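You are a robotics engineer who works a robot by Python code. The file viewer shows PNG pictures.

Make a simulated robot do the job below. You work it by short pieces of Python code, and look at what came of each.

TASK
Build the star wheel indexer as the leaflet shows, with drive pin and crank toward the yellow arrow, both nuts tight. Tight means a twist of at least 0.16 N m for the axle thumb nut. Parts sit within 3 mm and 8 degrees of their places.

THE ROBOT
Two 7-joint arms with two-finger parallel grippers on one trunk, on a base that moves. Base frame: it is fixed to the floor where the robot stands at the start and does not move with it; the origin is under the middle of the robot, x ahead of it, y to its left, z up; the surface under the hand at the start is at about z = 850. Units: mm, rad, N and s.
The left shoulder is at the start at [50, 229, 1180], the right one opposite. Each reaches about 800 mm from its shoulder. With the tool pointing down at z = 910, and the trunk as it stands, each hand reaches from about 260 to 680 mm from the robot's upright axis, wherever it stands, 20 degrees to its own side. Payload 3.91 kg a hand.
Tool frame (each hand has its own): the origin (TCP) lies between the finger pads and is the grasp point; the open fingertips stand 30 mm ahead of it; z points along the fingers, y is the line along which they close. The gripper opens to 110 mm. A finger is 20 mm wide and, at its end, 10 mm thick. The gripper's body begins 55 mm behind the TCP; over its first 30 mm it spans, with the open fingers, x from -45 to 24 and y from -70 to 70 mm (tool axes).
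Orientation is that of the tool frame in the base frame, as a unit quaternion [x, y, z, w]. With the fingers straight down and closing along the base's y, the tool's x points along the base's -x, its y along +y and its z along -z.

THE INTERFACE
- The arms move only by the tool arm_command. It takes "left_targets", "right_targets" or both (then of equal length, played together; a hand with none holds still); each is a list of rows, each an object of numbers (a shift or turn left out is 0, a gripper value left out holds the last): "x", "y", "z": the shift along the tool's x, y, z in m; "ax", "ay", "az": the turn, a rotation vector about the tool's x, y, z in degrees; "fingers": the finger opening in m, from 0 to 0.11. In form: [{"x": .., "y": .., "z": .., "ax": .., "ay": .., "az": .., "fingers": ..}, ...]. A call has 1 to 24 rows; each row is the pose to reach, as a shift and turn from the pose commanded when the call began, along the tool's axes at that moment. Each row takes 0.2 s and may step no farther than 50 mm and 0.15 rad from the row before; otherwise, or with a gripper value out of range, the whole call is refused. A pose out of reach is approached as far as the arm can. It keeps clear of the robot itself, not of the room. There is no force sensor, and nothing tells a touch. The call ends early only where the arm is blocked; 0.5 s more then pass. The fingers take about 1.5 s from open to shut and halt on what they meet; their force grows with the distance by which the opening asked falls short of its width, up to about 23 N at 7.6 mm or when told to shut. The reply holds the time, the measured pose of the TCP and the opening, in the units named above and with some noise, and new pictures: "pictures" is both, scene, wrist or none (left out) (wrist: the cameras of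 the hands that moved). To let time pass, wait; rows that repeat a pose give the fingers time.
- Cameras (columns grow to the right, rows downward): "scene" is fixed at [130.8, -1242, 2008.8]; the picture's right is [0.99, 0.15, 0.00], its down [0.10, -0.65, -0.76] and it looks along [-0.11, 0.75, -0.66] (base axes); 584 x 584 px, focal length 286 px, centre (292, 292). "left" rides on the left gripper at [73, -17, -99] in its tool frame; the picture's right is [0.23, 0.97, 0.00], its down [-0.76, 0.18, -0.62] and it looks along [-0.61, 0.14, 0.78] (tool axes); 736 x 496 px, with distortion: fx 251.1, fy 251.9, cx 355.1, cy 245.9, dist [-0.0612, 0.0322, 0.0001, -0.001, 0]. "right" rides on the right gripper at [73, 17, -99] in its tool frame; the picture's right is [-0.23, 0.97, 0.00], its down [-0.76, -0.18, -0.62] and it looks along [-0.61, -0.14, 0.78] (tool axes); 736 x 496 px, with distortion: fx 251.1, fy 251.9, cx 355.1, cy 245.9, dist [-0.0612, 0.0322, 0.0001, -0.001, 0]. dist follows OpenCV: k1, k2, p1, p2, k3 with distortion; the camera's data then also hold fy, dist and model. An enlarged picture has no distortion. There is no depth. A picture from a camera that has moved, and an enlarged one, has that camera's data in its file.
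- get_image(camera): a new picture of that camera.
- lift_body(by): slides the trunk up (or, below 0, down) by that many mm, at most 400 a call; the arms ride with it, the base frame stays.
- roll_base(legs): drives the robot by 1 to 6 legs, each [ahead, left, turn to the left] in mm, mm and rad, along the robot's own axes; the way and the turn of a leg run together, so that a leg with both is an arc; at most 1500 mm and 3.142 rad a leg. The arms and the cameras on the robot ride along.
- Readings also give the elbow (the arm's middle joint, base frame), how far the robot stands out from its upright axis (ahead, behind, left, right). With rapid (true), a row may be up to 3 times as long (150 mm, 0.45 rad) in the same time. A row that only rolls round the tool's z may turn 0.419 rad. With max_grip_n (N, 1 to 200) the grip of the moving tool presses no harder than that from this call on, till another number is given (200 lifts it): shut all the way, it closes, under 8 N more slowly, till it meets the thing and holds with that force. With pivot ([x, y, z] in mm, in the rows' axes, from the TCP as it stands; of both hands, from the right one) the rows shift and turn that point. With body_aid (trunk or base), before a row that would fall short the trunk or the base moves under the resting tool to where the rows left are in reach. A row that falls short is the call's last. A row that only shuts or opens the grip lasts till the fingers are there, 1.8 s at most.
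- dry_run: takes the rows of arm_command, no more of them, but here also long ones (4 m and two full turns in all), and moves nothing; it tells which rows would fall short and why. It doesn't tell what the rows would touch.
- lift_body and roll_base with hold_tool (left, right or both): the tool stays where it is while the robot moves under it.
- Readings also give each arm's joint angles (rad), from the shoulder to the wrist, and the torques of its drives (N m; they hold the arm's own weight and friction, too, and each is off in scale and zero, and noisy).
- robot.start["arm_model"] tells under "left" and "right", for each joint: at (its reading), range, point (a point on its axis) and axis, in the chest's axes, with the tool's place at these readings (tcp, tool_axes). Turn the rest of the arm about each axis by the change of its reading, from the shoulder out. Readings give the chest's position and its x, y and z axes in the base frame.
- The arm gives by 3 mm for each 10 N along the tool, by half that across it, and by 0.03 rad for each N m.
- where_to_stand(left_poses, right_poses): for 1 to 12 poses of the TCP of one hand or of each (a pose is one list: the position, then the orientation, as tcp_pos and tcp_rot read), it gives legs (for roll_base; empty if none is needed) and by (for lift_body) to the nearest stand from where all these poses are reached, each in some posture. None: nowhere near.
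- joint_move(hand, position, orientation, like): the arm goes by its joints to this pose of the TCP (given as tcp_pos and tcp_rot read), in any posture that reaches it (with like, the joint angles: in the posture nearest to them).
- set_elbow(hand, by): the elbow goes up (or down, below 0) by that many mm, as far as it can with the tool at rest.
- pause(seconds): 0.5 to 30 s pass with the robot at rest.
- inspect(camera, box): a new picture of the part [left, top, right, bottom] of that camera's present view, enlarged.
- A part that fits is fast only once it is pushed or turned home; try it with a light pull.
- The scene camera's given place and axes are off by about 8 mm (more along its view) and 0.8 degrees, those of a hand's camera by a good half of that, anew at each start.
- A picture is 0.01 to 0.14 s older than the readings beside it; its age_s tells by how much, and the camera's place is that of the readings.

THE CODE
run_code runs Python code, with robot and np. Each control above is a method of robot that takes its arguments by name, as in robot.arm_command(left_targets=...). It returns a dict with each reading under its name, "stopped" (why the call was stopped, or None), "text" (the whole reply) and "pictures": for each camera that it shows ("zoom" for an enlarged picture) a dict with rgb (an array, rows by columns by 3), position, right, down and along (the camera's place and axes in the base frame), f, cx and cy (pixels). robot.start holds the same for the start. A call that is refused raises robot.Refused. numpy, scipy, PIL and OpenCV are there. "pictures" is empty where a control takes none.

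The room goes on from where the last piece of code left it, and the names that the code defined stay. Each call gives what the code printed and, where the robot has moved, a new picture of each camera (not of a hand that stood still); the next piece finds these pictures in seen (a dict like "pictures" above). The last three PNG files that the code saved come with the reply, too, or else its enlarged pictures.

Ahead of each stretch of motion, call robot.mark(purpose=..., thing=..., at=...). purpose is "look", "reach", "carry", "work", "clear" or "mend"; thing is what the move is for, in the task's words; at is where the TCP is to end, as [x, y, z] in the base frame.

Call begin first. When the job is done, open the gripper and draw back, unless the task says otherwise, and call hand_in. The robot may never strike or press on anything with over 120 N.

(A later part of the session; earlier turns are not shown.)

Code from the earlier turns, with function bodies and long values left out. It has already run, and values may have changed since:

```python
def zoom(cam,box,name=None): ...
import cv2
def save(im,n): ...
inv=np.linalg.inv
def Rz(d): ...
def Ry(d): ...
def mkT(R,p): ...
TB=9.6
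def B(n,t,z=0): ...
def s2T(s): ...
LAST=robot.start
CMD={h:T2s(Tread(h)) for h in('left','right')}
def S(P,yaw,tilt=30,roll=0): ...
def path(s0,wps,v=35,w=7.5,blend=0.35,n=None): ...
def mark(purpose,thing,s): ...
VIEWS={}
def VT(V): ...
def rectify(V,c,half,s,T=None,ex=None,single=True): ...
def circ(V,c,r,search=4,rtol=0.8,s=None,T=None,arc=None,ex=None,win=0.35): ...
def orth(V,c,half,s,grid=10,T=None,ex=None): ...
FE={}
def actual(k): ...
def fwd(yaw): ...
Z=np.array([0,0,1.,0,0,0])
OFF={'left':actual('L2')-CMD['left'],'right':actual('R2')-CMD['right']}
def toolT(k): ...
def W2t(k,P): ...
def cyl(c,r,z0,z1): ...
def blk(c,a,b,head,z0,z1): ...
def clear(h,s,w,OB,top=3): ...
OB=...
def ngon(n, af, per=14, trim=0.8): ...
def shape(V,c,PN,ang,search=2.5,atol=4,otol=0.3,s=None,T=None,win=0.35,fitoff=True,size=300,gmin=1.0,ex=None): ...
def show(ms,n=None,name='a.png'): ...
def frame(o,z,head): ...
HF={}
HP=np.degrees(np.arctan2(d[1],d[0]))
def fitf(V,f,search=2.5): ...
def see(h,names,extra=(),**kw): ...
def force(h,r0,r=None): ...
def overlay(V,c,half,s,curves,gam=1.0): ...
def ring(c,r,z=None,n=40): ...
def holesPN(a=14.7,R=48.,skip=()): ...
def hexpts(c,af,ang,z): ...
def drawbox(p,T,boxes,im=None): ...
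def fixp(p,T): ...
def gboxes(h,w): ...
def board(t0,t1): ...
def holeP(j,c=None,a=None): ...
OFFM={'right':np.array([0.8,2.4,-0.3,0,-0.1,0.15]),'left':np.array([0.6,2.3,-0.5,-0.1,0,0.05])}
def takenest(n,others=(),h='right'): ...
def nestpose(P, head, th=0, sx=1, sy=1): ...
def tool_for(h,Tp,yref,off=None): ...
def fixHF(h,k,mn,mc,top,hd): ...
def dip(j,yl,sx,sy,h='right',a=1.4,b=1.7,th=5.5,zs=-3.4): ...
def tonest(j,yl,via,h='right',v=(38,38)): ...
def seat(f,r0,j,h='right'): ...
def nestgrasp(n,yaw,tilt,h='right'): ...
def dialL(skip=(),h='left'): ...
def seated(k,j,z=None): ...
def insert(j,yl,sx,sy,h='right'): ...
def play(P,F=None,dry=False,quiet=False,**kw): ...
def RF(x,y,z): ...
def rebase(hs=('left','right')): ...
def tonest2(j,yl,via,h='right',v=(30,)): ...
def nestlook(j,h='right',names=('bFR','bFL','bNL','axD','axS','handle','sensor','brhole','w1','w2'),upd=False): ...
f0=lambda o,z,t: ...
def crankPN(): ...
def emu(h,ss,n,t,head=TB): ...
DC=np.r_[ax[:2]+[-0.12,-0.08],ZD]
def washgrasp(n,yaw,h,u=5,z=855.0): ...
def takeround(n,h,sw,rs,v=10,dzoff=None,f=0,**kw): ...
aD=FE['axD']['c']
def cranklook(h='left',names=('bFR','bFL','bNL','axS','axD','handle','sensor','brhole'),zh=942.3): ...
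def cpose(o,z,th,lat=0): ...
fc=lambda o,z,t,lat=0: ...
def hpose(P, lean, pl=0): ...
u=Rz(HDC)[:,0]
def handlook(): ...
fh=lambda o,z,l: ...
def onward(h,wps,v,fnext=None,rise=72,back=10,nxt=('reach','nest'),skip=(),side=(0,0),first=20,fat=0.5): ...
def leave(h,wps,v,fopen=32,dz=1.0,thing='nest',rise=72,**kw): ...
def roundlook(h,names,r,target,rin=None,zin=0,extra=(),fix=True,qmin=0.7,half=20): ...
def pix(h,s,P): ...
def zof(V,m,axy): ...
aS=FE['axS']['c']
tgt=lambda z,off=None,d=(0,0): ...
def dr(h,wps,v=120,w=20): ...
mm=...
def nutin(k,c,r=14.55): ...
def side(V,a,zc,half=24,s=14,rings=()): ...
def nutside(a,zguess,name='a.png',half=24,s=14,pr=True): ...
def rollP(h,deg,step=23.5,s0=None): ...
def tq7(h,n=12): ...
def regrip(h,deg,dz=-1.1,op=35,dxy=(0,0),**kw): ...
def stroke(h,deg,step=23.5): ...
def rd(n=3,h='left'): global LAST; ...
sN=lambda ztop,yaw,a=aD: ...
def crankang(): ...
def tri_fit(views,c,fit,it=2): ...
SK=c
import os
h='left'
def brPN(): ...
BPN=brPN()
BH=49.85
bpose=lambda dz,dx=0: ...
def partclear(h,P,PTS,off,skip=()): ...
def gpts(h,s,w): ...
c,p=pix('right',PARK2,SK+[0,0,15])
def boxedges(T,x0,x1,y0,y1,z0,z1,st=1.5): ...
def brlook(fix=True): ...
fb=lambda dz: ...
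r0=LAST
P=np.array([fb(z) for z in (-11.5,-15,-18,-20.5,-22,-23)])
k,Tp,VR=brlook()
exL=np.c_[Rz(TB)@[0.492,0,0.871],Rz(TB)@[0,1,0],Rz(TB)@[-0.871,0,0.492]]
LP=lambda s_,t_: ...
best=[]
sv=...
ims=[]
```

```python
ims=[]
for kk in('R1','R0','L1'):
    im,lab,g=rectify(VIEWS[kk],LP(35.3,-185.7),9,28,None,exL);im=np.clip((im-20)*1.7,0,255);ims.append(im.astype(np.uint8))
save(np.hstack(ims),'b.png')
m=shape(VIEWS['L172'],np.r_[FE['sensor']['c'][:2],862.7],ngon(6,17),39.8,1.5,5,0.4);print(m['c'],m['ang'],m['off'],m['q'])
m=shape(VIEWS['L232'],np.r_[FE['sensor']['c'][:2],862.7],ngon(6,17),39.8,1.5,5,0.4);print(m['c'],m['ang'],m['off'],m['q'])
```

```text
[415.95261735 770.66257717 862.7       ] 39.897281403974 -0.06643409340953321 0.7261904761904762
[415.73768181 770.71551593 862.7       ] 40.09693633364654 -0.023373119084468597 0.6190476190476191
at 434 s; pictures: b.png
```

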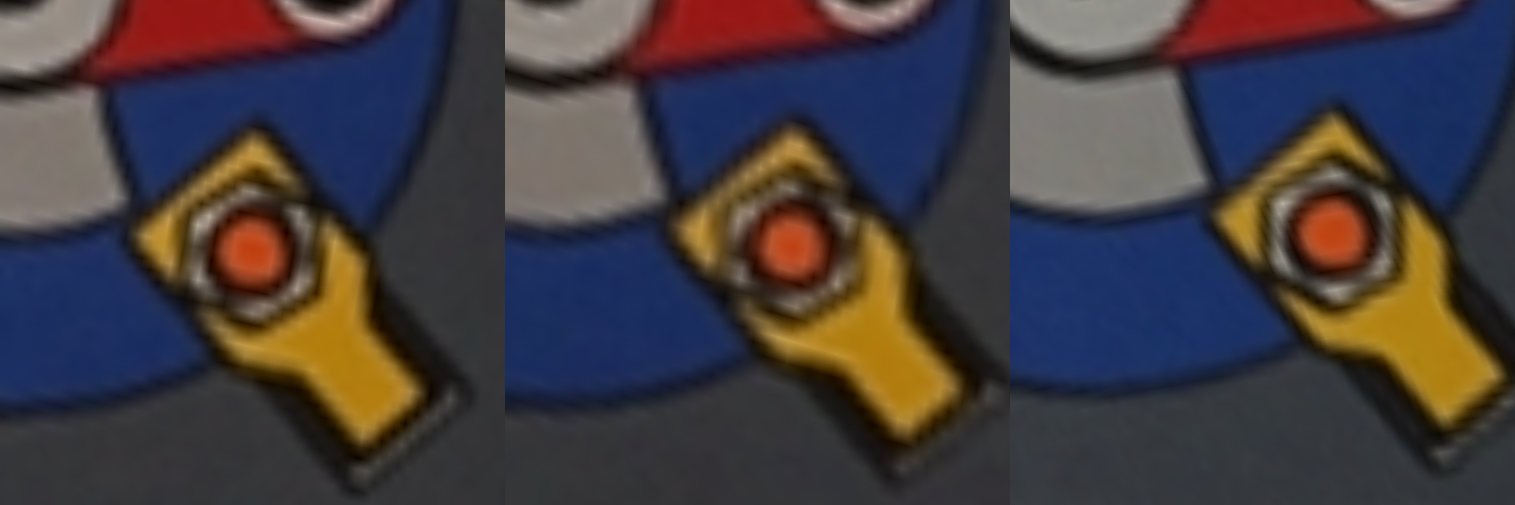

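```python
h='left'
BT=np.array([SK[0],SK[1],903.4])
OB['bracket']=np.vstack([blk(BT,12,12,BH,880,903.5),blk(BT+23*Rz(BH)[:,0],21,22,BH,896,903.5),blk(BT+10*Rz(BH)[:,0],5,17,BH,896,903.5)])
OFFM['left']=np.array([3.1,-0.6,-4.1,0.3,0.1,0.1])
ss=S(np.r_[(FE['sensor']['c']+3*fwd(-170))[:2],870.8],-170,30);print(clear(h,ss,26,OB,3))
via=S(np.r_[B(478,520)[:2],988],-148,30)-OFFM[h];via2=S(np.r_[ss[:2]+[-2,-30],970],-166,30)-OFFM[h]
leave(h,[via,via2,ss+24*Z-OFFM[h]],[40,42,22],fopen=22,dz=1.5,thing='bracket',rise=62,back=12,fnext=27,nxt=('reach','sensor'))
k,V=see(h,['sensor','red','bFL','axS','bNL'],[dict(c=FE['sensor']['c'],r=14)],qmin=0.65)
m=circ(V,FE['sensor']['c'],5.95,2,0.4);print(actual(k),ss,m['c'],m['r'])
kR,VR=see('right',['bFR','axS','axD','disc2'],[dict(c=SK+[10,10,20],r=38)],qmin=0.6)
bh0=BT+21.8*Rz(BH)[:,0];mb=circ(VR,bh0,6.45,3,0.2);mo=shape(VR,BT,BPN,BH,2.5,2,0.3);show(dict(s=m,h=mb,o=mo),name='b.png');print(bh0,zof(VR,mb,bh0))
```

```text
[(5.9, 'holder', 'tip1'), (6.7, 'sensor', 'mid1'), (51.8, 'h2', 'rail')]
clearance [((12.2, 'sensor', 'tip1'), 15), ((16.7, 'sensor', 'tip-1'), 14), ((27.3, 'bracket', 'tip1'), 2)] 16
left t=438.5 at [ 415.3  771.   895.7 -169.9   30.    -0.3] err [ 0.13 -0.48 -3.17  0.35  0.15 -0.17] w 27.2 q [1.719, 1.127, -2.08, 2.114, 0.895, -0.993, -1.883] tq [9.2, -1.14, 4.59, 0.95, -0.53, 0.04, 0.06] elb [106.1, 948.7, 1192.2] chest [-12.5, 421.5, 1182.0]
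L241 reg [ 0.6 -0.6 -0.   0.7  0.  -0.4] {'sensor': (0.1, np.float64(0.85)), 'red': (0.1, np.float64(1.0)), 'bFL': (0.1, np.float64(0.77)), 'axS': (0.1, np.float64(0.9))} off [ 0.46 -0.42 -3.18  0.27  0.05 -0.09]
[ 415.59854819  771.10262039  895.72008516 -170.02849674   29.95160264   -0.1890977 ] [ 418.23683648  770.92483374  870.8        -170.           30.            0.        ] [415.27939369 770.38407837 879.60383457] 5.956578278168289
R242 reg [ 0.2  0.   0.2  0.2 -0.1  0.3] {'bFR': (0.1, np.float64(0.8))} off [ 3.07  2.52 -2.56  0.63 -0.06 -0.18]
s [415.28 770.38 879.6 ] r/off 5.96 q 0.85 
h [419.79 489.18 903.4 ] r/off 6.31 q 0.69 
o [405.38 473.01 903.4 ] r/off -0.12 q 0.78 ang 48.48
[419.51815298 486.51239368 903.4       ] (np.float64(904.74), np.float64(-0.97))
at 439 s; pictures: scene, left, b.png
```

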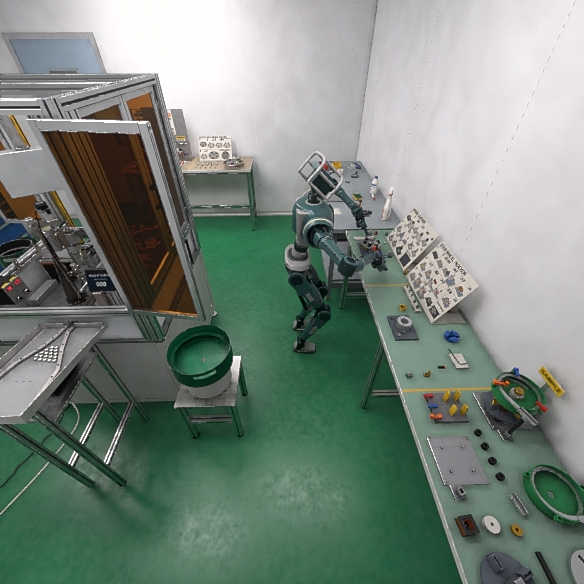

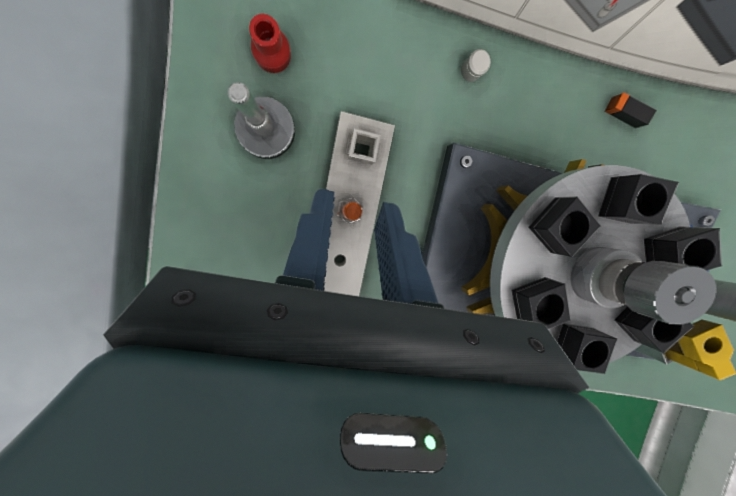

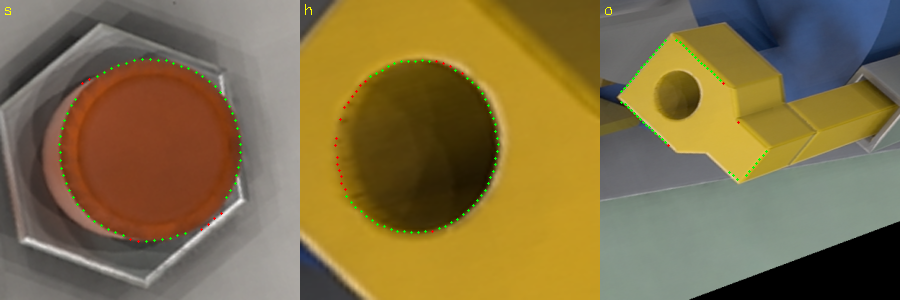

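```python
OFF[h][:3]=[1.4,0.0,-3.3]
k=takeround('sensor','left',ss,(9,14),dzoff=-3.4)
k,V=see(h,['red','bFL','axS','bNL'],[dict(c=FE['sensor']['c'],r=14)],qmin=0.65)
m=circ(V,FE['sensor']['c'],5.95,2,0.3);mx=shape(V,m['c']-[0,0,16.9],ngon(6,17),39.9,1.5,4,0.3);print(actual(k),W2t(k,m['c']));show(dict(s=m,x=mx),name='b.png');KS2=k
```

```text
left t=439.8 at [ 418.9  770.8  871.4 -170.    30.    -0.2] err [ 2.04 -0.14 -2.77  0.32  0.14 -0.06] w 27.2 q [1.677, 1.091, -2.121, 2.075, 0.827, -0.944, -1.829] tq [9.4, -1.22, 4.41, 0.71, -0.56, 0.15, 0.06] elb [114.2, 941.8, 1188.9] chest [-12.5, 421.5, 1181.9]
L243 reg [ 0.2  0.2 -0.1  0.2 -0.1 -0.3] {'sensor': (0.1, np.float64(0.92))} off [ 1.24 -0.08 -3.25  0.25  0.07 -0.02]
r 5.98 g [ 1.89 -0.08 21.1 ] tip [ 418.1  770.8  870.9 -170.    30.    -0.1]
left t=440.6 at [ 418.9  770.8  871.4 -170.1   30.    -0.2] err [ 2.06 -0.23 -2.77  0.21  0.14 -0.09] w 10.7 q [1.677, 1.091, -2.119, 2.075, 0.826, -0.944, -1.829] tq [9.75, -0.71, 4.43, 0.7, -0.42, 0.12, 0.02] elb [114.2, 941.8, 1188.9] chest [-12.5, 421.5, 1181.9]
L244 reg [ 0.1  0.3  0.   0.1 -0.3  0.1] {'bFL': (0.1, np.float64(0.78))} off [ 1.11 -0.02 -3.35  0.23  0.07 -0.04]
[ 417.93864414  770.98308679  870.84622997 -170.0737897    29.97164428   -0.1421792 ] [ 1.89302794  0.15132406 20.98170342]
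s [415.15 770.32 879.6 ] r/off 5.97 q 0.69 
x [415.15 770.36 862.7 ] r/off 0.01 q 0.46 ang 39.75
at 441 s; pictures: scene, left, b.png
```

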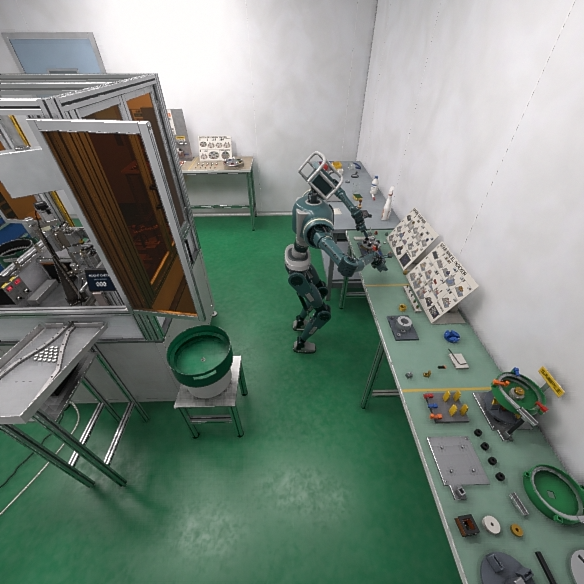

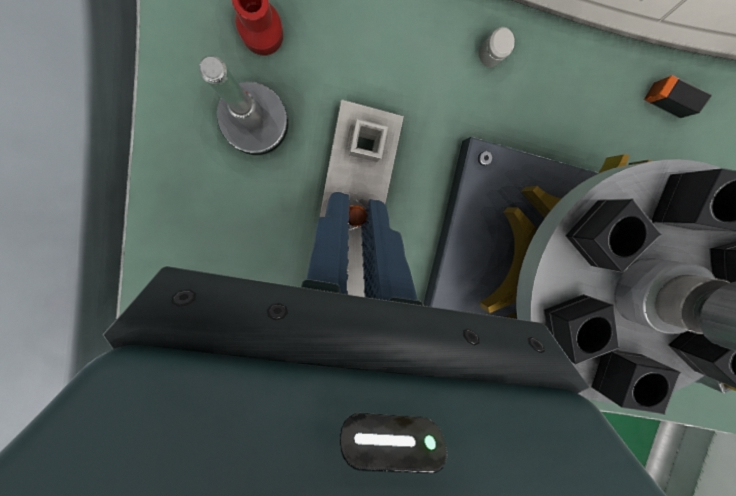

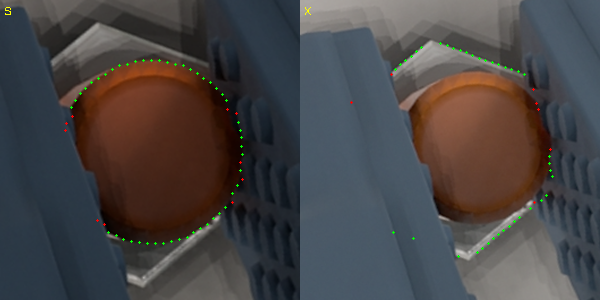

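```python
HF[h]=inv(toolT(k))@frame(np.r_[m['c'][:2],859.5],[0,0,1],9.8);FE['sensor_old']=FE.pop('sensor')
BHOLE=np.array([420.0,487.1,904.5])
OB['bracket']=np.vstack([blk(BT,12,12,BH,880,904.6),blk(BT+23.5*Rz(BH)[:,0],21,22,BH,897,904.6)])
SPTS=np.vstack([cyl([0,0],6,-11,20),cyl([0,0],9.8,0,3.5)])
spose=lambda dz,d=(0,0):frame(BHOLE+[d[0],d[1],dz],[0,0,1],9.8)
offm=np.array([2.8,-0.2,-2.8,0.15,0.1,0.1])
s0=CMD[h].copy();s1=tool_for(h,spose(14),-170,offm)
w1=s0+26*Z;w2_=s0+108*Z;w2_[:2]+=[-12,-50]
w3=tool_for(h,spose(72,(-22,40)),-170,offm);w4=tool_for(h,spose(38,(-5,0)),-170,offm)
P=path(s0,[w1,w2_,w3,w4,s1],[12,34,42,28,12])
pc=partclear(h,P,SPTS,offm);hc=[clear(h,s+offm,12,OB,1)[0] for s in P];print(pc);print(hc);print((P[:4,:3]-s0[:3]).round(1))
sf=tool_for(h,spose(0),-170,offm);print(clear(h,sf+offm,22,OB,3))
assert min(x[0] for x in pc[3:-2])>8 and min(x[0] for x in hc[2:])>6
mark('carry','sensor',sf);play({h:P});OFF[h]=offm.copy()
FE['bh2']=dict(c=BHOLE,r=6.45)
def senlook(sl=7):
    Tp=s2T(CMD[h]+OFF[h])@HF[h]
    k,V=see(h,['bFR','bFL','axS','axD','bNL'],[dict(c=(Tp@[0,0,20,1])[:3],r=14),dict(c=BT+14*Rz(BH)[:,0],r=26)],qmin=0.65)
    Tp=toolT(k)@HF[h];m=circ(V,(Tp@[0,0,20.1,1])[:3],5.95,2,0.3);mo=shape(V,BT+[0.5,0.5,1.1],BPN,BH,2,2,0.3)
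    bh=mo['c']+21.75*Rz(mo['ang'])[:,0]
    print('top shift',(m['c']-(Tp@[0,0,20.1,1])[:3]).round(2),'flange - hole',(Tp[:3,3]-BHOLE).round(2),'axis',(Tp[:2,2]*57.3).round(1),'| bracket seen hole',bh.round(2),round(mo['ang'],1),round(mo['q'],2))
    kR,VR=see('right',['bFR','axS','axD','disc2'],[dict(c=BHOLE+[0,0,10],r=26)],qmin=0.6,verbose=False)
    cur=[((Tp@np.c_[ring([0,0,z],r),np.ones(40)].T).T[:,:3],col) for z,r,col in((0,9.8,(0,255,0)),(-sl,6,(0,255,255)))]+[(ring(BHOLE,6.4),(255,0,0))]
    save(np.hstack([side(VR,BHOLE,912,22,17,cur),overlay(V,BHOLE,22,17,cur)]),'a.png');return k,Tp,VR
k,Tp,VR=senlook()
```

```text
[(0.4, 'holder'), (3.6, 'holder'), (19.3, 'holder'), (41.5, 'holder'), (57.0, 'dial'), (49.1, 'dial'), (34.3, 'h2'), (27.3, 'axS'), (18.6, 'axS'), (37.5, 'h4'), (25.4, 'axD'), (21.5, 'axD'), (18.9, 'crank'), (15.4, 'crank'), (6.5, 'bracket'), (2.9, 'bracket')]
[(10.3, 'holder', 'tip1'), (20.9, 'holder', 'tip1'), (36.7, 'holder', 'tip-1'), (58.8, 'holder', 'tip-1'), (55.9, 'dial', 'tip1'), (51.4, 'h2', 'tip1'), (49.6, 'h2', 'tip1'), (36.7, 'axS', 'tip1'), (38.9, 'axS', 'tip-1'), (39.6, 'axD', 'tip1'), (28.7, 'axD', 'tip1'), (21.2, 'axD', 'tip-1'), (15.7, 'axD', 'tip-1'), (14.7, 'axD', 'tip-1'), (11.5, 'crank', 'tip1'), (10.8, 'crank', 'tip1')]
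[[  0.    0.    3.9]
 [ -0.   -0.2  14.5]
 [ -1.2  -4.9  30.3]
 [ -3.9 -16.2  52.4]]
[(6.5, 'bracket', 'tip1'), (12.9, 'crank', 'tip-1'), (13.5, 'drv', 'tip-1')]
left t=444.1 at [ 423.6  486.7  928.4 -170.    29.9   -0.2] err [ 3.63 -1.28 -4.25  0.25  0.06  0.07] w 10.7 q [1.712, 0.223, -1.908, 1.969, 1.058, -1.367, -1.262] tq [12.44, 0.15, 4.7, -0.62, -0.54, -0.13, 0.0] elb [294.4, 753.1, 1217.8] chest [-12.5, 421.5, 1181.9]
L245 reg [ 0.6  0.9 -0.6  0.2  0.8  0.3] {'bFR': (0.6, np.float64(0.88)), 'axS': (0.1, np.float64(0.95)), 'axD': (0.5, np.float64(1.0))} off [ 3.74  0.32 -4.1   0.22  0.06  0.06]
top shift [0.01 0.02 0.  ] flange - hole [ 0.93  0.52 12.71] axis [ 0. -0.] | bracket seen hole [420.82 487.92 904.5 ] 49.3 0.43
at 444 s; pictures: scene, left, a.png
```

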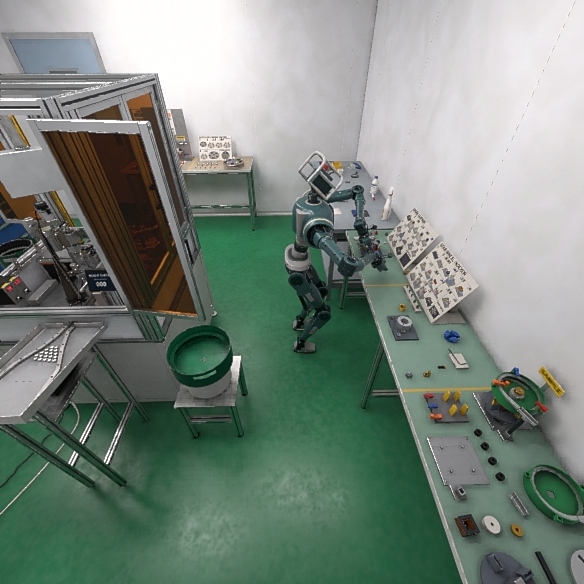

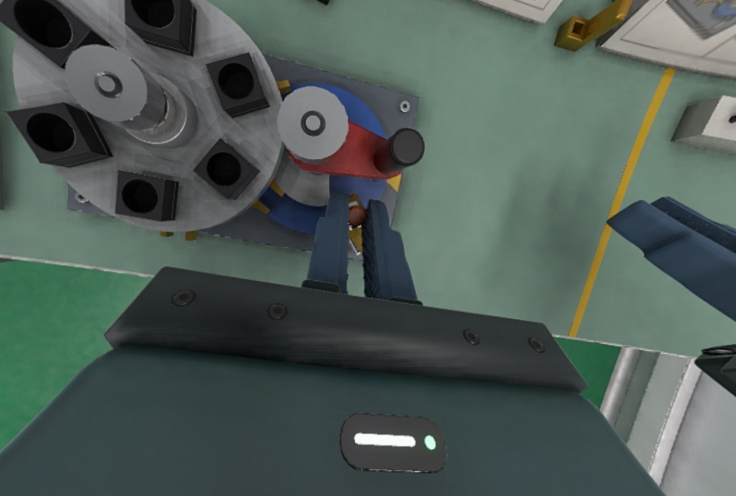

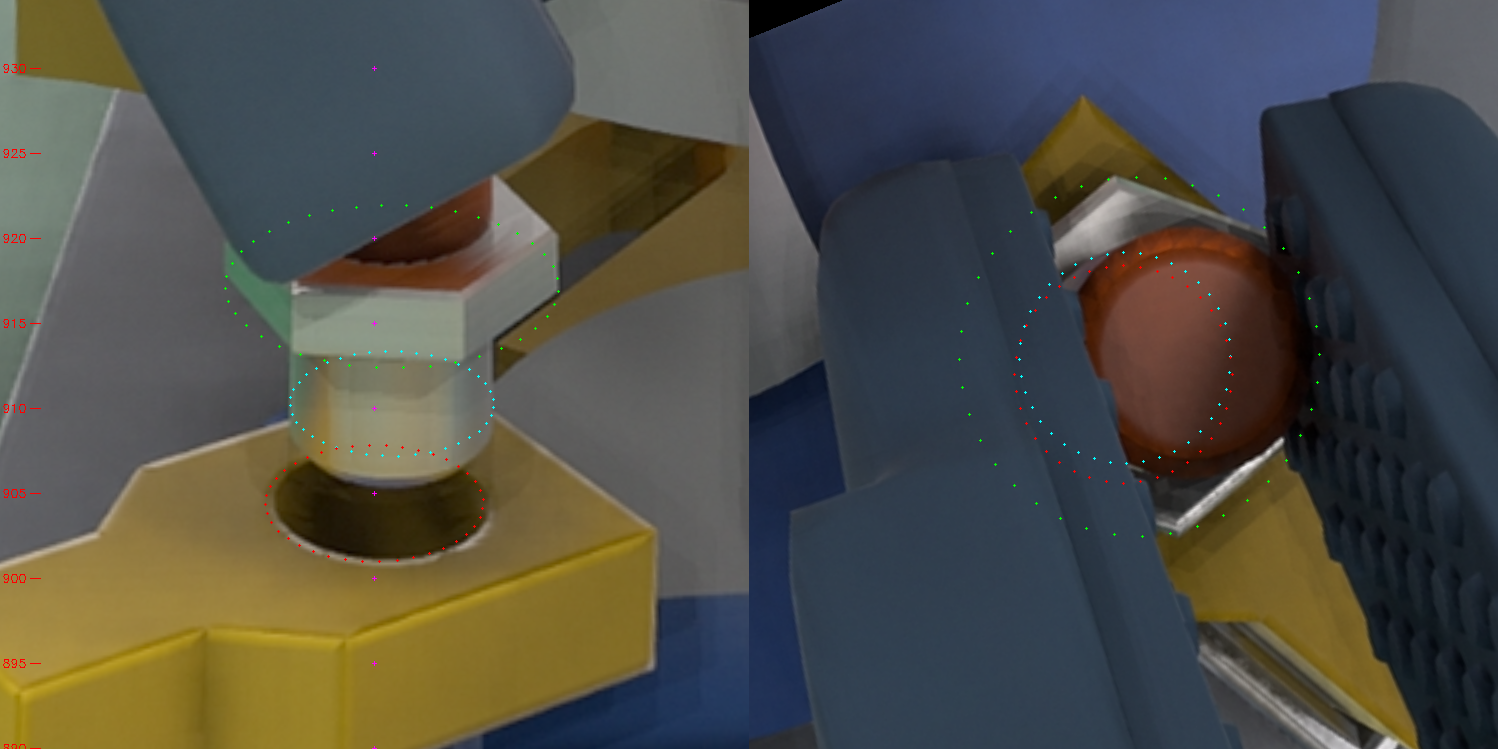

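```python
BHOLE=np.array([420.35,487.5,904.4]);SL=9.0;nn=Rz(9.8)[:,0]
def sp(o,z,l):
    R=Rz(9.8)@Ry(l);return mkT(R,BHOLE+o*nn+[0,0,z]+R@[0,0,SL])
off=np.array([3.4,0.1,-3.5,0.2,0.06,0.06])
fs_=lambda o,z,l:tool_for(h,sp(o,z,l),-170,off)
P=np.array([fs_(-0.6,3,2.5),fs_(-1.2,1.6,5),fs_(-1.2,0,5),fs_(-1.2,-1.6,5),fs_(-0.4,-2,5),fs_(0.4,-2.1,5),fs_(1.1,-2.2,5)])
r0=LAST;mark('work','sensor',fs_(0,-9,0));play({h:P});print('force',force(h,r0))
k,Tp,VR=senlook(9);print('stub end',((Tp@[0,0,-9,1])[:3]-BHOLE).round(2))
```

```text
left t=445.9 at [ 425.3  487.2  922.7 -170.    25.     0.1] err [ 2.75 -1.4  -3.    0.26  0.14  0.31] w 10.7 q [1.695, 0.237, -1.883, 1.911, 1.145, -1.333, -1.347] tq [12.3, 0.01, 4.91, -0.57, -0.46, -0.05, 0.05] elb [293.5, 753.7, 1211.6] chest [-12.6, 421.5, 1181.9]
force [ 0.4  0.4 -0.2]
L247 reg [-0.6  0.6  0.   0.3  0.9 -0. ] {'bFR': (0.5, np.float64(0.8)), 'axS': (0.3, np.float64(0.93)), 'axD': (0.6, np.float64(0.98))} off [ 3.29 -0.94 -3.1   0.23  0.12  0.31]
top shift [0.   0.01 0.  ] flange - hole [ 1.77 -0.76  7.16] axis [4.8 1.1] | bracket seen hole [421.25 487.09 904.5 ] 49.9 0.33
stub end [ 1.01 -0.93 -1.8 ]
at 446 s; pictures: scene, left, a.png
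```

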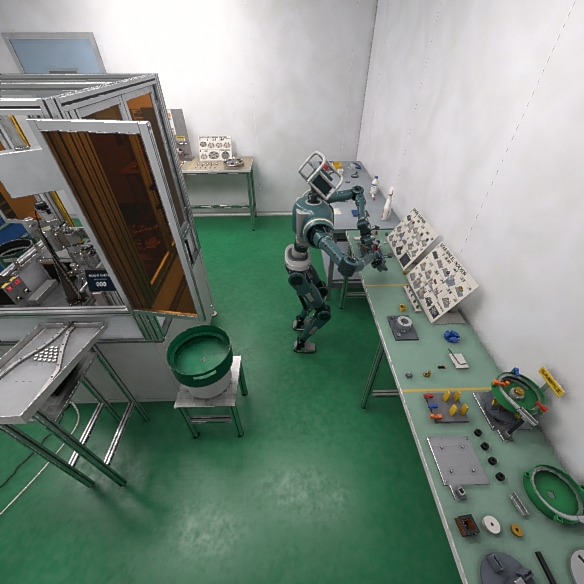

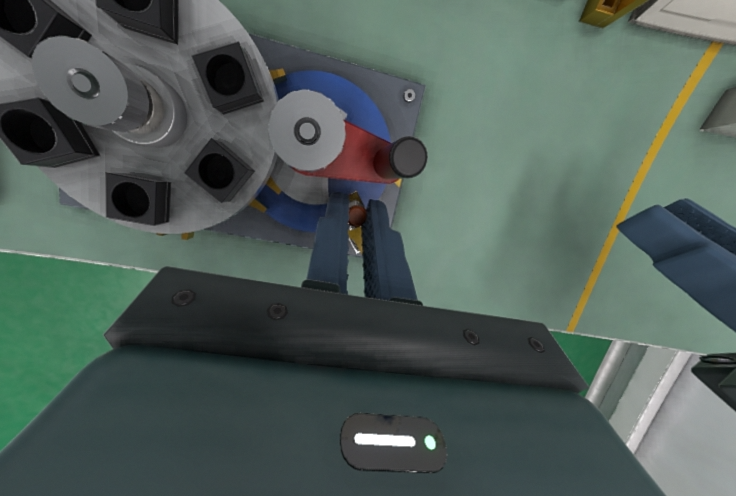

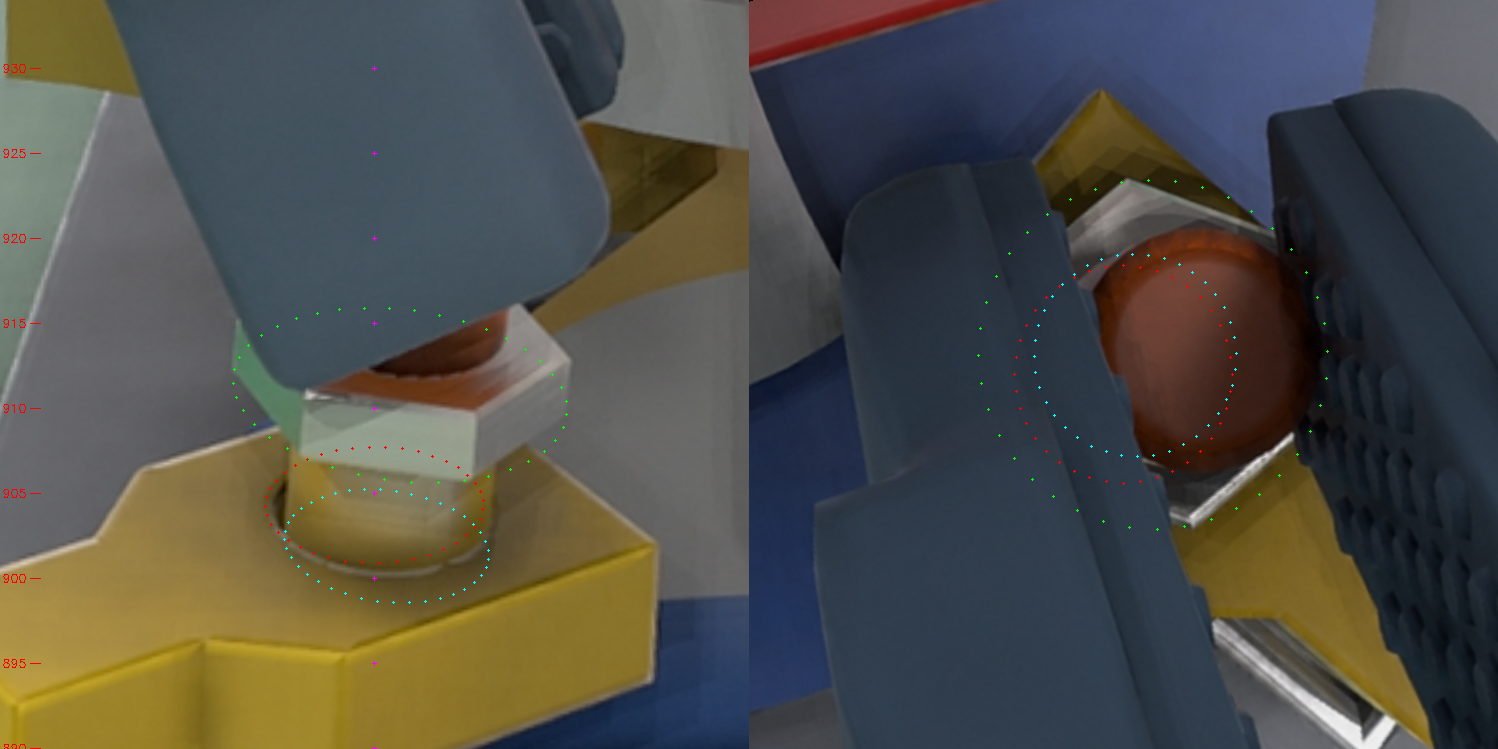

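```python
off=np.array([3.1,-0.6,-3.0,0.2,0.1,0.2])
P=np.array([fs_(0.7,-3.2,3.3),fs_(0.4,-4.8,1.8),fs_(0.2,-6.8,1),fs_(0.1,-8.7,0.9),fs_(0.1,-10,0.9)])
play({h:P});print('force',force(h,r0))
k,Tp,VR=senlook(9);print('stub end',((Tp@[0,0,-9,1])[:3]-BHOLE).round(2))
```

```text
left t=447.2 at [ 423.9  487.   917.5 -170.    29.1   -0.1] err [ 3.4  -1.84 -0.21  0.27  0.12  0.21] w 10.7 q [1.686, 0.222, -1.92, 1.951, 1.045, -1.351, -1.267] tq [11.79, -0.1, 4.16, -0.18, -0.63, -0.08, 0.01] elb [296.8, 751.8, 1207.2] chest [-12.6, 421.5, 1181.9]
force [-0.6  0.2  1.6]
L249 reg [ 1.5 -0.   0.1 -0.1  1.7  0.3] {'bFR': (0.4, np.float64(0.85)), 'axS': (0.4, np.float64(0.9)), 'axD': (0.6, np.float64(1.0))} off [ 3.57 -0.72 -1.57  0.23  0.1   0.17]
top shift [0.03 0.04 0.  ] flange - hole [ 0.7  -0.07  0.43] axis [0.9 0.1] | bracket seen hole [421.14 487.58 904.5 ] 49.7 0.4
stub end [ 0.56 -0.09 -8.57]
at 447 s; pictures: scene, left, a.png
```

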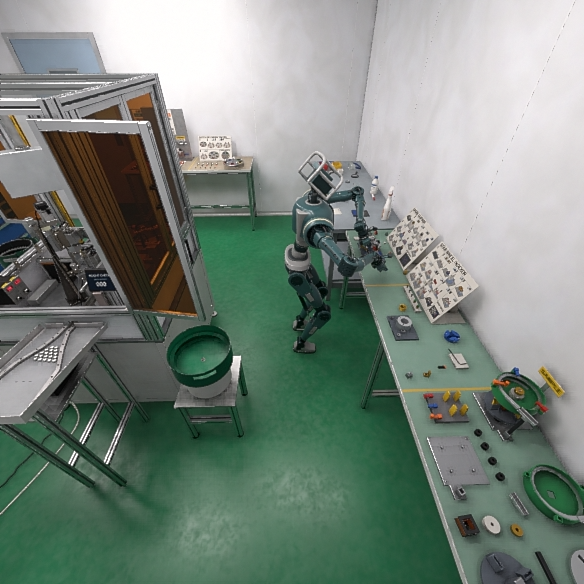

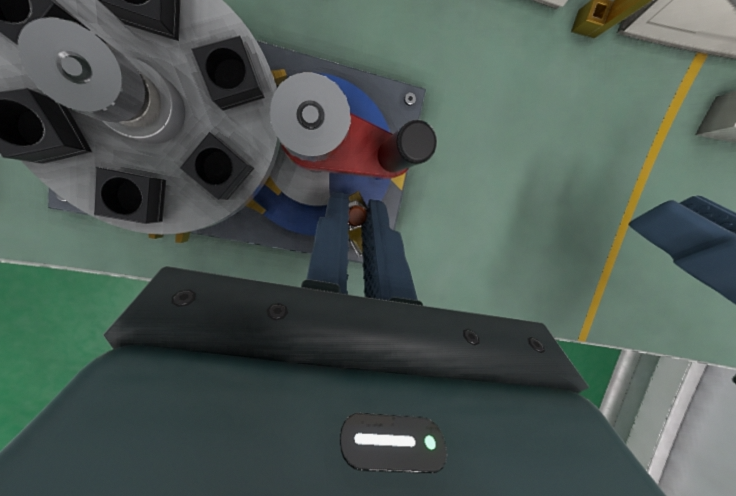

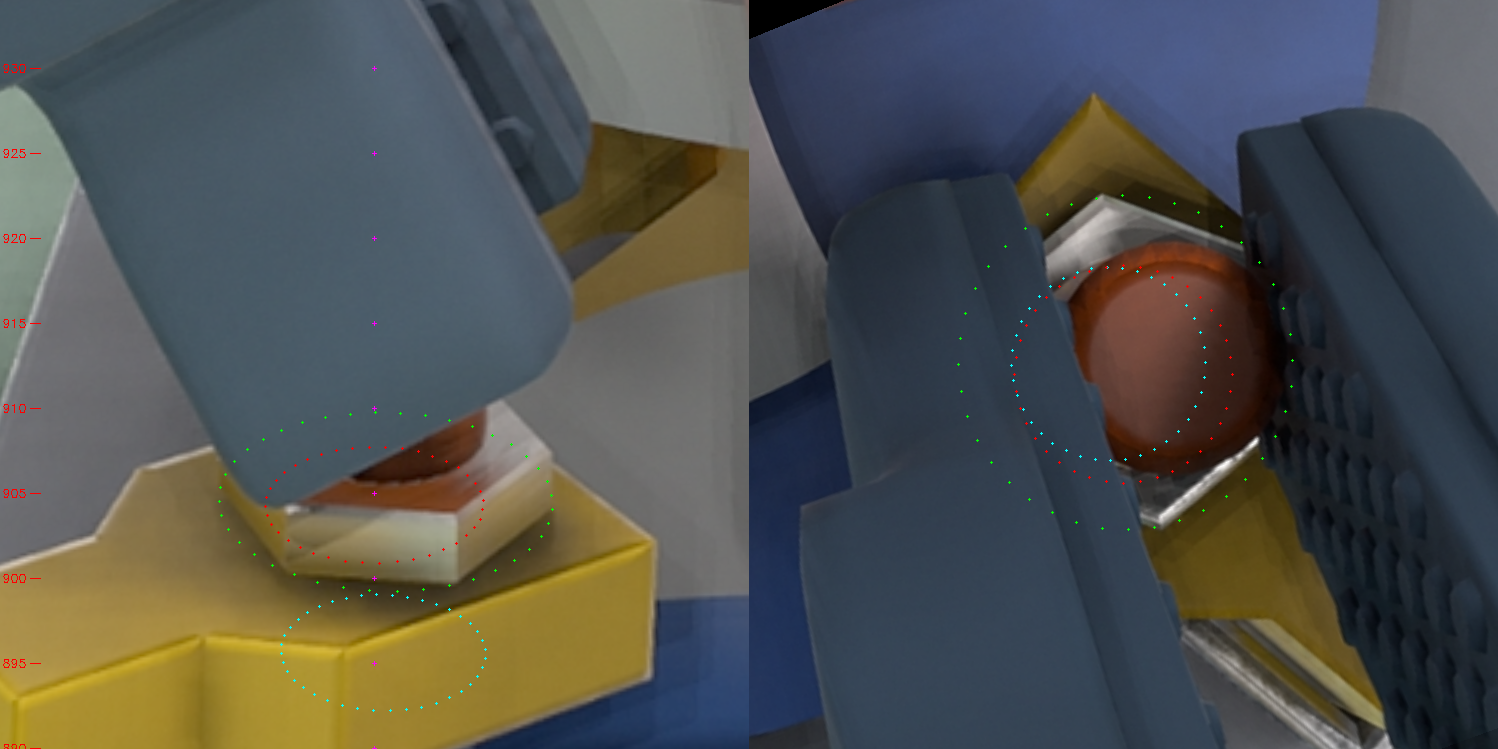

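```python
OB['sensor']=np.vstack([cyl(BHOLE,6,904,925),cyl(BHOLE,9.8,904,908)])
fin=S(B(455,640,1045),-178,32)
leave(h,[fin-OFFM[h]],[38],fopen=21,dz=-0.5,thing='sensor',rise=70,back=22,fnext=60,nxt=('clear','sensor'))
kL,VL=see(h,['bFR','bFL','bNL','axS','axD','red'],[dict(c=DC,r=72),dict(c=np.r_[aD[:2],966],r=20),dict(c=np.r_[aS[:2],949],r=20),dict(c=np.r_[456.7,483.2,955],r=24),dict(c=BHOLE+[-6,-8,5],r=28),dict(c=np.r_[457.9,477.5,885],r=30)],qmin=0.65)
kR,VR=see('right',['bFR','axS','axD','disc2'],[dict(c=BHOLE+[0,0,5],r=30),dict(c=np.r_[457.9,477.5,885],r=30),dict(c=np.r_[453,503,955],r=36),dict(c=np.r_[aS[:2],930],r=45)],qmin=0.6)
zoom('left',[380,90,700,306],'a.png');zoom('right',[70,140,330,315],'b.png');
```

```text
clearance [((15.9, 'axD', 'tip-1'), 2), ((25.6, 'axD', 'tip-1'), 3), ((39.5, 'axD', 'tip-1'), 4)] 12
left t=450.7 at [ 342.   705.7 1046.4 -178.1   32.2    0.2] err [ 3.16 -1.78 -2.7   0.16  0.26  0.28] w 59.7 q [2.002, 1.25, -1.805, 2.485, 1.285, -1.325, -1.979] tq [7.31, -2.57, 4.18, -1.47, -0.53, 0.15, 0.08] elb [61.4, 956.4, 1226.5] chest [-12.5, 419.8, 1183.8]
L251 reg [ 1.1 -0.2 -0.6  0.8  1.3  0.8] {'bFR': (0.3, np.float64(0.92)), 'bFL': (0.6, np.float64(1.0)), 'bNL': (0.9, np.float64(0.98)), 'axS': (0.3, np.float64(1.0)), 'axD': (0.6, np.float64(0.93)), 'red': (0.5, np.float64(1.0))} off [ 3.45 -0.92 -3.36  0.25  0.17  0.32]
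R252 reg [ 0.1  0.   0.2  0.2 -0.   0.2] {'bFR': (0.1, np.float64(0.73))} off [ 3.15  2.37 -2.56  0.63 -0.05 -0.19]
at 451 s; pictures: scene, left, a.png, b.png
```

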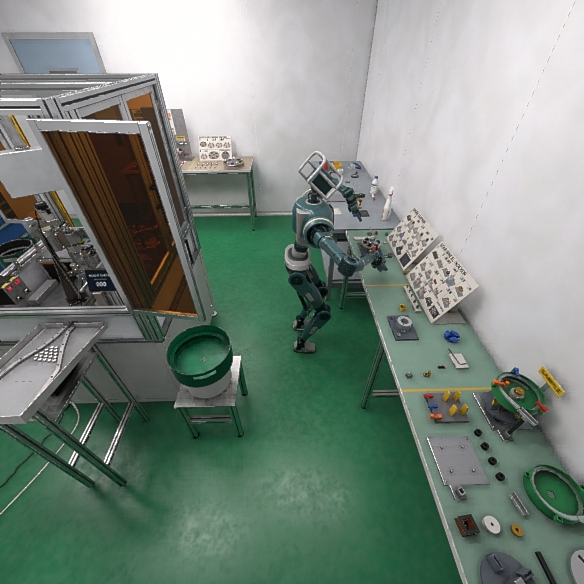

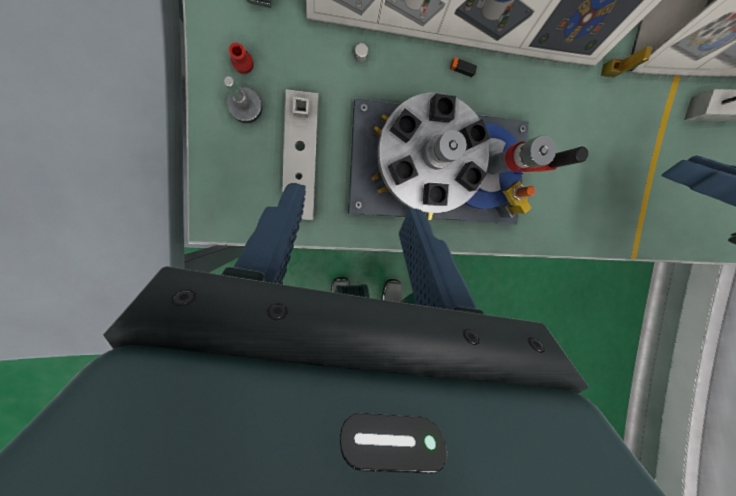

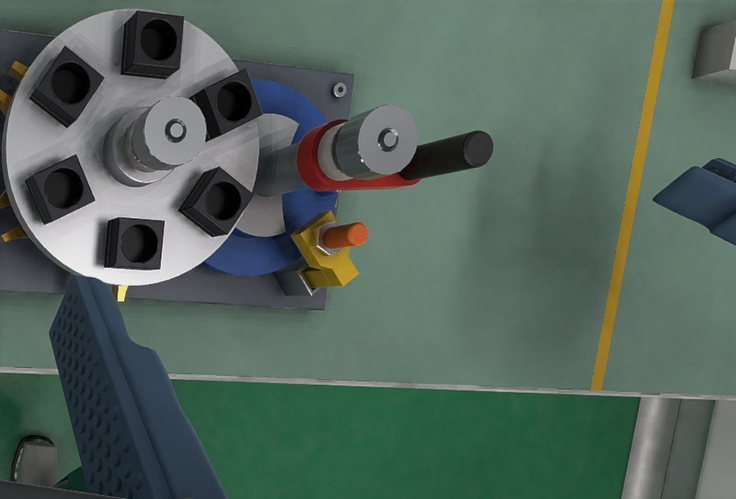

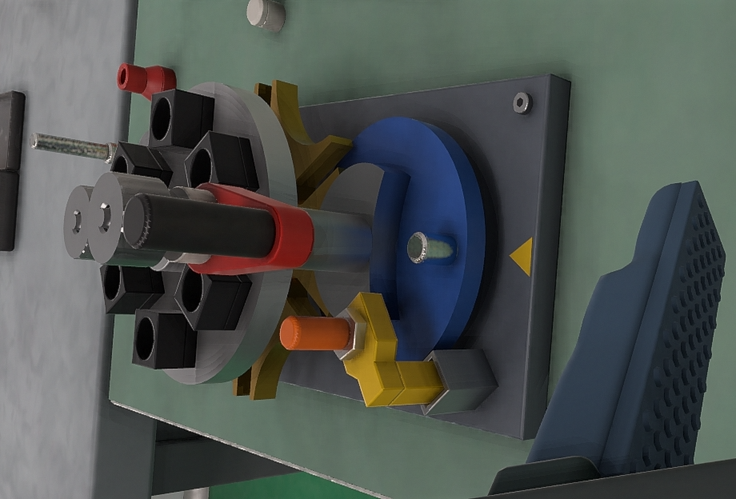

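```python
kR,VR=see('right',['bFR','axS','axD','disc2'],[dict(c=np.r_[457.9,477.5,885],r=14),dict(c=np.r_[461,458,860.5],r=12),dict(c=np.r_[456.7,483.2,970],r=12),dict(c=np.r_[456.7,483.2,938],r=14),dict(c=BHOLE+[0,0,10],r=18),dict(c=np.r_[aD[:2],955],r=22)],qmin=0.6)
hdg=lambda c:round(float(np.degrees(np.arctan2(*(c-aD)[[1,0]]))-HP),1)
ms={}
for z in (890,891,892,893,894):
    m=circ(VR,np.r_[457.7,477.3,z],4.3,2.5,0.4);print('pin z',z,m['c'].round(1),'rad %.1f'%np.hypot(*(m['c']-aD)[:2]),hdg(m['c']),round(m['q'],2))
ms['pin']=m
c,mm=tri_fit([kL,kR],[456.7,483.0,970],lambda V,c:circ(V,c,7.4,3,0.7));print('handle top',c.round(1),hdg(c),np.hypot(*(c-aD)[:2]).round(1),list(mm))
for nm,a,z in(('nutS',aS,949.3),('nutD',aD,966.4)):
    m=circ(VL,np.r_[a[:2],z],14.6,2,0.3);print(nm,zof(VL,m,a),round(m['q'],2));ms[nm]=m
for j in range(6):seated(kL,j,13.9)
m=circ(VL,BHOLE+[0.5,0,20],5.7,3,0.5);print('sensor',m['c'].round(1),zof(VL,m,BHOLE+[0.7,0,0]));ms['s']=m
u=Rz(HP)[:,0]
ov=overlay(VR,np.r_[460,463,860.5],16,14,[(np.array([np.r_[aD[:2],860.5]+u*r_ for r_ in np.arange(50,80,0.5)]),(255,0,0))])
save(np.hstack([cv2.resize(ov,(600,600)),cv2.resize(side(VR,BHOLE,908,22,14),(600,600)),cv2.resize(side(VL,aD+18*u,950,34,9),(600,600))]),'a.png');show(ms,name='b.png')
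```

```text
R253 reg [ 0.1  0.   0.2  0.2 -0.   0.2] {'bFR': (0.1, np.float64(0.73))} off [ 3.15  2.37 -2.56  0.63 -0.05 -0.19]
pin z 890 [457.6 479.5 890. ] rad 43.8 0.1 0.4
pin z 891 [457.1 479.9 891. ] rad 43.3 -0.5 0.45
pin z 892 [457.4 479.6 892. ] rad 43.7 -0.2 0.72
pin z 893 [457.6 478.  893. ] rad 45.3 -0.3 0.77
pin z 894 [457.8 476.4 894. ] rad 46.9 -0.3 0.78
Traceback (most recent call last):
  File "code190", line 7, in <module>
    c,mm=tri_fit([kL,kR],[456.7,483.0,970],lambda V,c:circ(V,c,7.4,3,0.7));print('handle top',c.round(1),hdg(c),np.hypot(*(c-aD)[:2]).round(1),list(mm))
         ~~~~~~~^^^^^^^^^^^^^^^^^^^^^^^^^^^^^^^^^^^^^^^^^^^^^^^^^^^^^^^^^^
  File "code172", line 9, in tri_fit
    c=np.linalg.solve(A,b)
numpy.linalg.LinAlgError: Singular matrix
at 451 s; pictures: 1626_zoom.png, 1627_zoom.png, 1628_zoom.png
```

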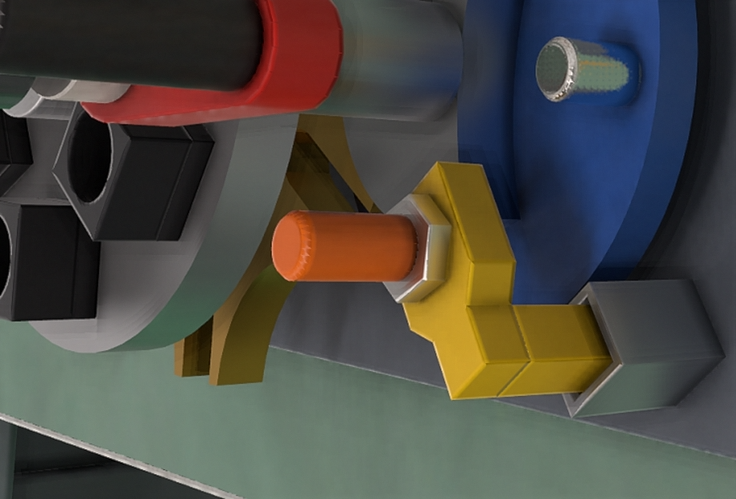

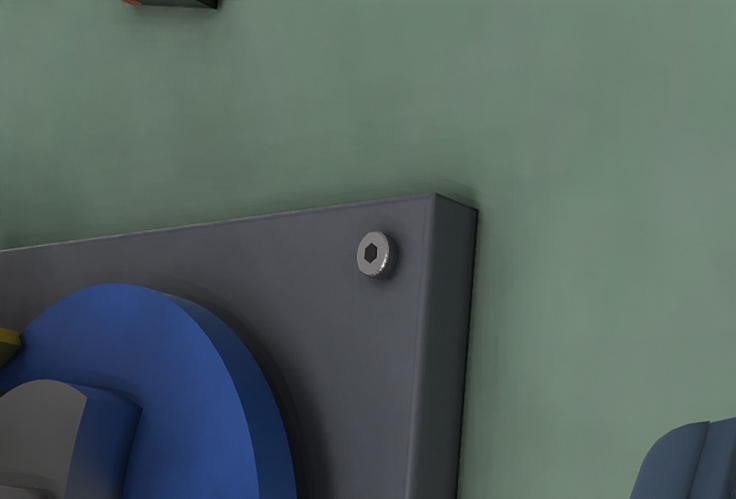

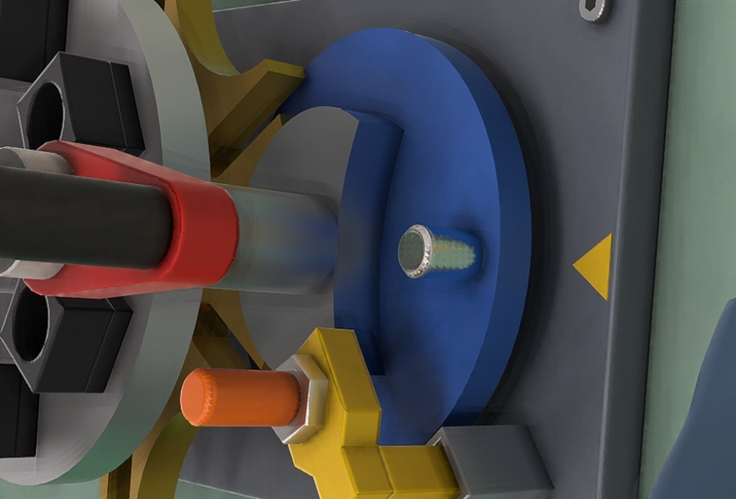

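```python
for kk in ('L245','L247','L249',kL):
    m=circ(VIEWS[kk],np.r_[456.7,483.0,969.7],7.9,3,0.4)
    if m:print(kk,'handle top',m['c'].round(1),hdg(m['c']),np.hypot(*(m['c']-aD)[:2]).round(1),round(m['q'],2),VT(VIEWS[kk])[:3,3].round(0))
ms={}
for nm,a,z in(('nutS',aS,949.3),('nutD',aD,966.4)):
    m=circ(VL,np.r_[a[:2],z],14.6,2,0.3);print(nm,zof(VL,m,a),round(m['q'],2));ms[nm]=m
for j in range(6):seated(kL,j,13.9)
u=Rz(HP)[:,0]
ov=overlay(VR,np.r_[460,463,860.5],18,14,[(np.array([np.r_[aD[:2],860.5]+u*r_ for r_ in np.arange(50,85,0.5)]),(255,0,0))])
cur=[(ring(np.r_[aD[:2]+40*u[:2],940.3],8),(0,255,0)),(ring(np.r_[aD[:2]+40*u[:2],970.5],7.5),(0,255,0))]
save(np.hstack([cv2.resize(ov,(600,600)),cv2.resize(side(VR,aD+40*u,950,30,10,cur),(600,600)),cv2.resize(side(VL,aD+30*u,950,34,9,cur),(600,600))]),'a.png')
# things that must have stayed put
for n in ('red','rod','wcap'):
    m=fitf(VL,FE[n],3) if rectify(VL,FE[n]['c'],5,2)[1].min()>=0 else None
    print(n,None if m is None else (m['c']-FE[n]['c']).round(1))
```

```text
L245 handle top [456.2 482.3 969.7] -1.2 40.8 0.44 [ 420.  506. 1078.]
L249 handle top [456.1 482.2 969.7] -1.3 40.9 0.4 [ 422.  507. 1066.]
L251 handle top [456.6 481.1 969.7] -0.8 42.0 0.8 [ 335.  726. 1195.]
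nutS (np.float64(949.72), np.float64(-0.04)) 0.72
nutD (np.float64(966.42), np.float64(-0.02)) 0.9
nest 0 r 48.07 head 0.56 own 0.65 off -0.18 q 1.00
nest 1 r 48.59 head 0.11 own -0.59 off -0.07 q 1.00
nest 2 r 47.78 head -0.16 own -1.07 off -0.10 q 0.75
nest 3 r 47.06 head -0.41 own 0.06 off -0.31 q 0.75
nest 4 r 47.78 head 0.74 own -0.64 off -0.22 q 1.00
nest 5 r 47.75 head 0.39 own -0.66 off -0.13 q 1.00
red [0.1 0.2 0. ]
rod [0.8 0.4 0. ]
wcap None
at 451 s; pictures: a.png
```

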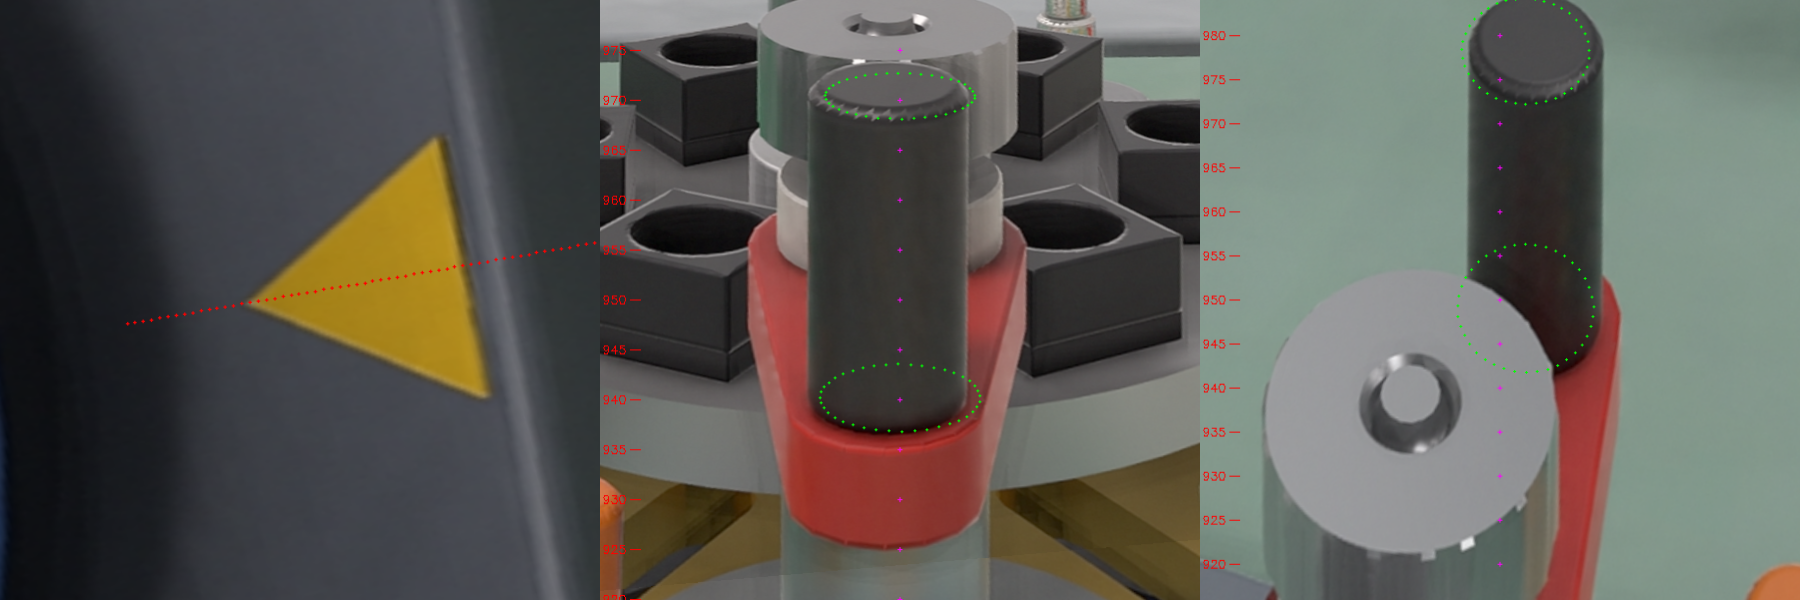

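Request:
hand_in()

```text
Handed in.
```

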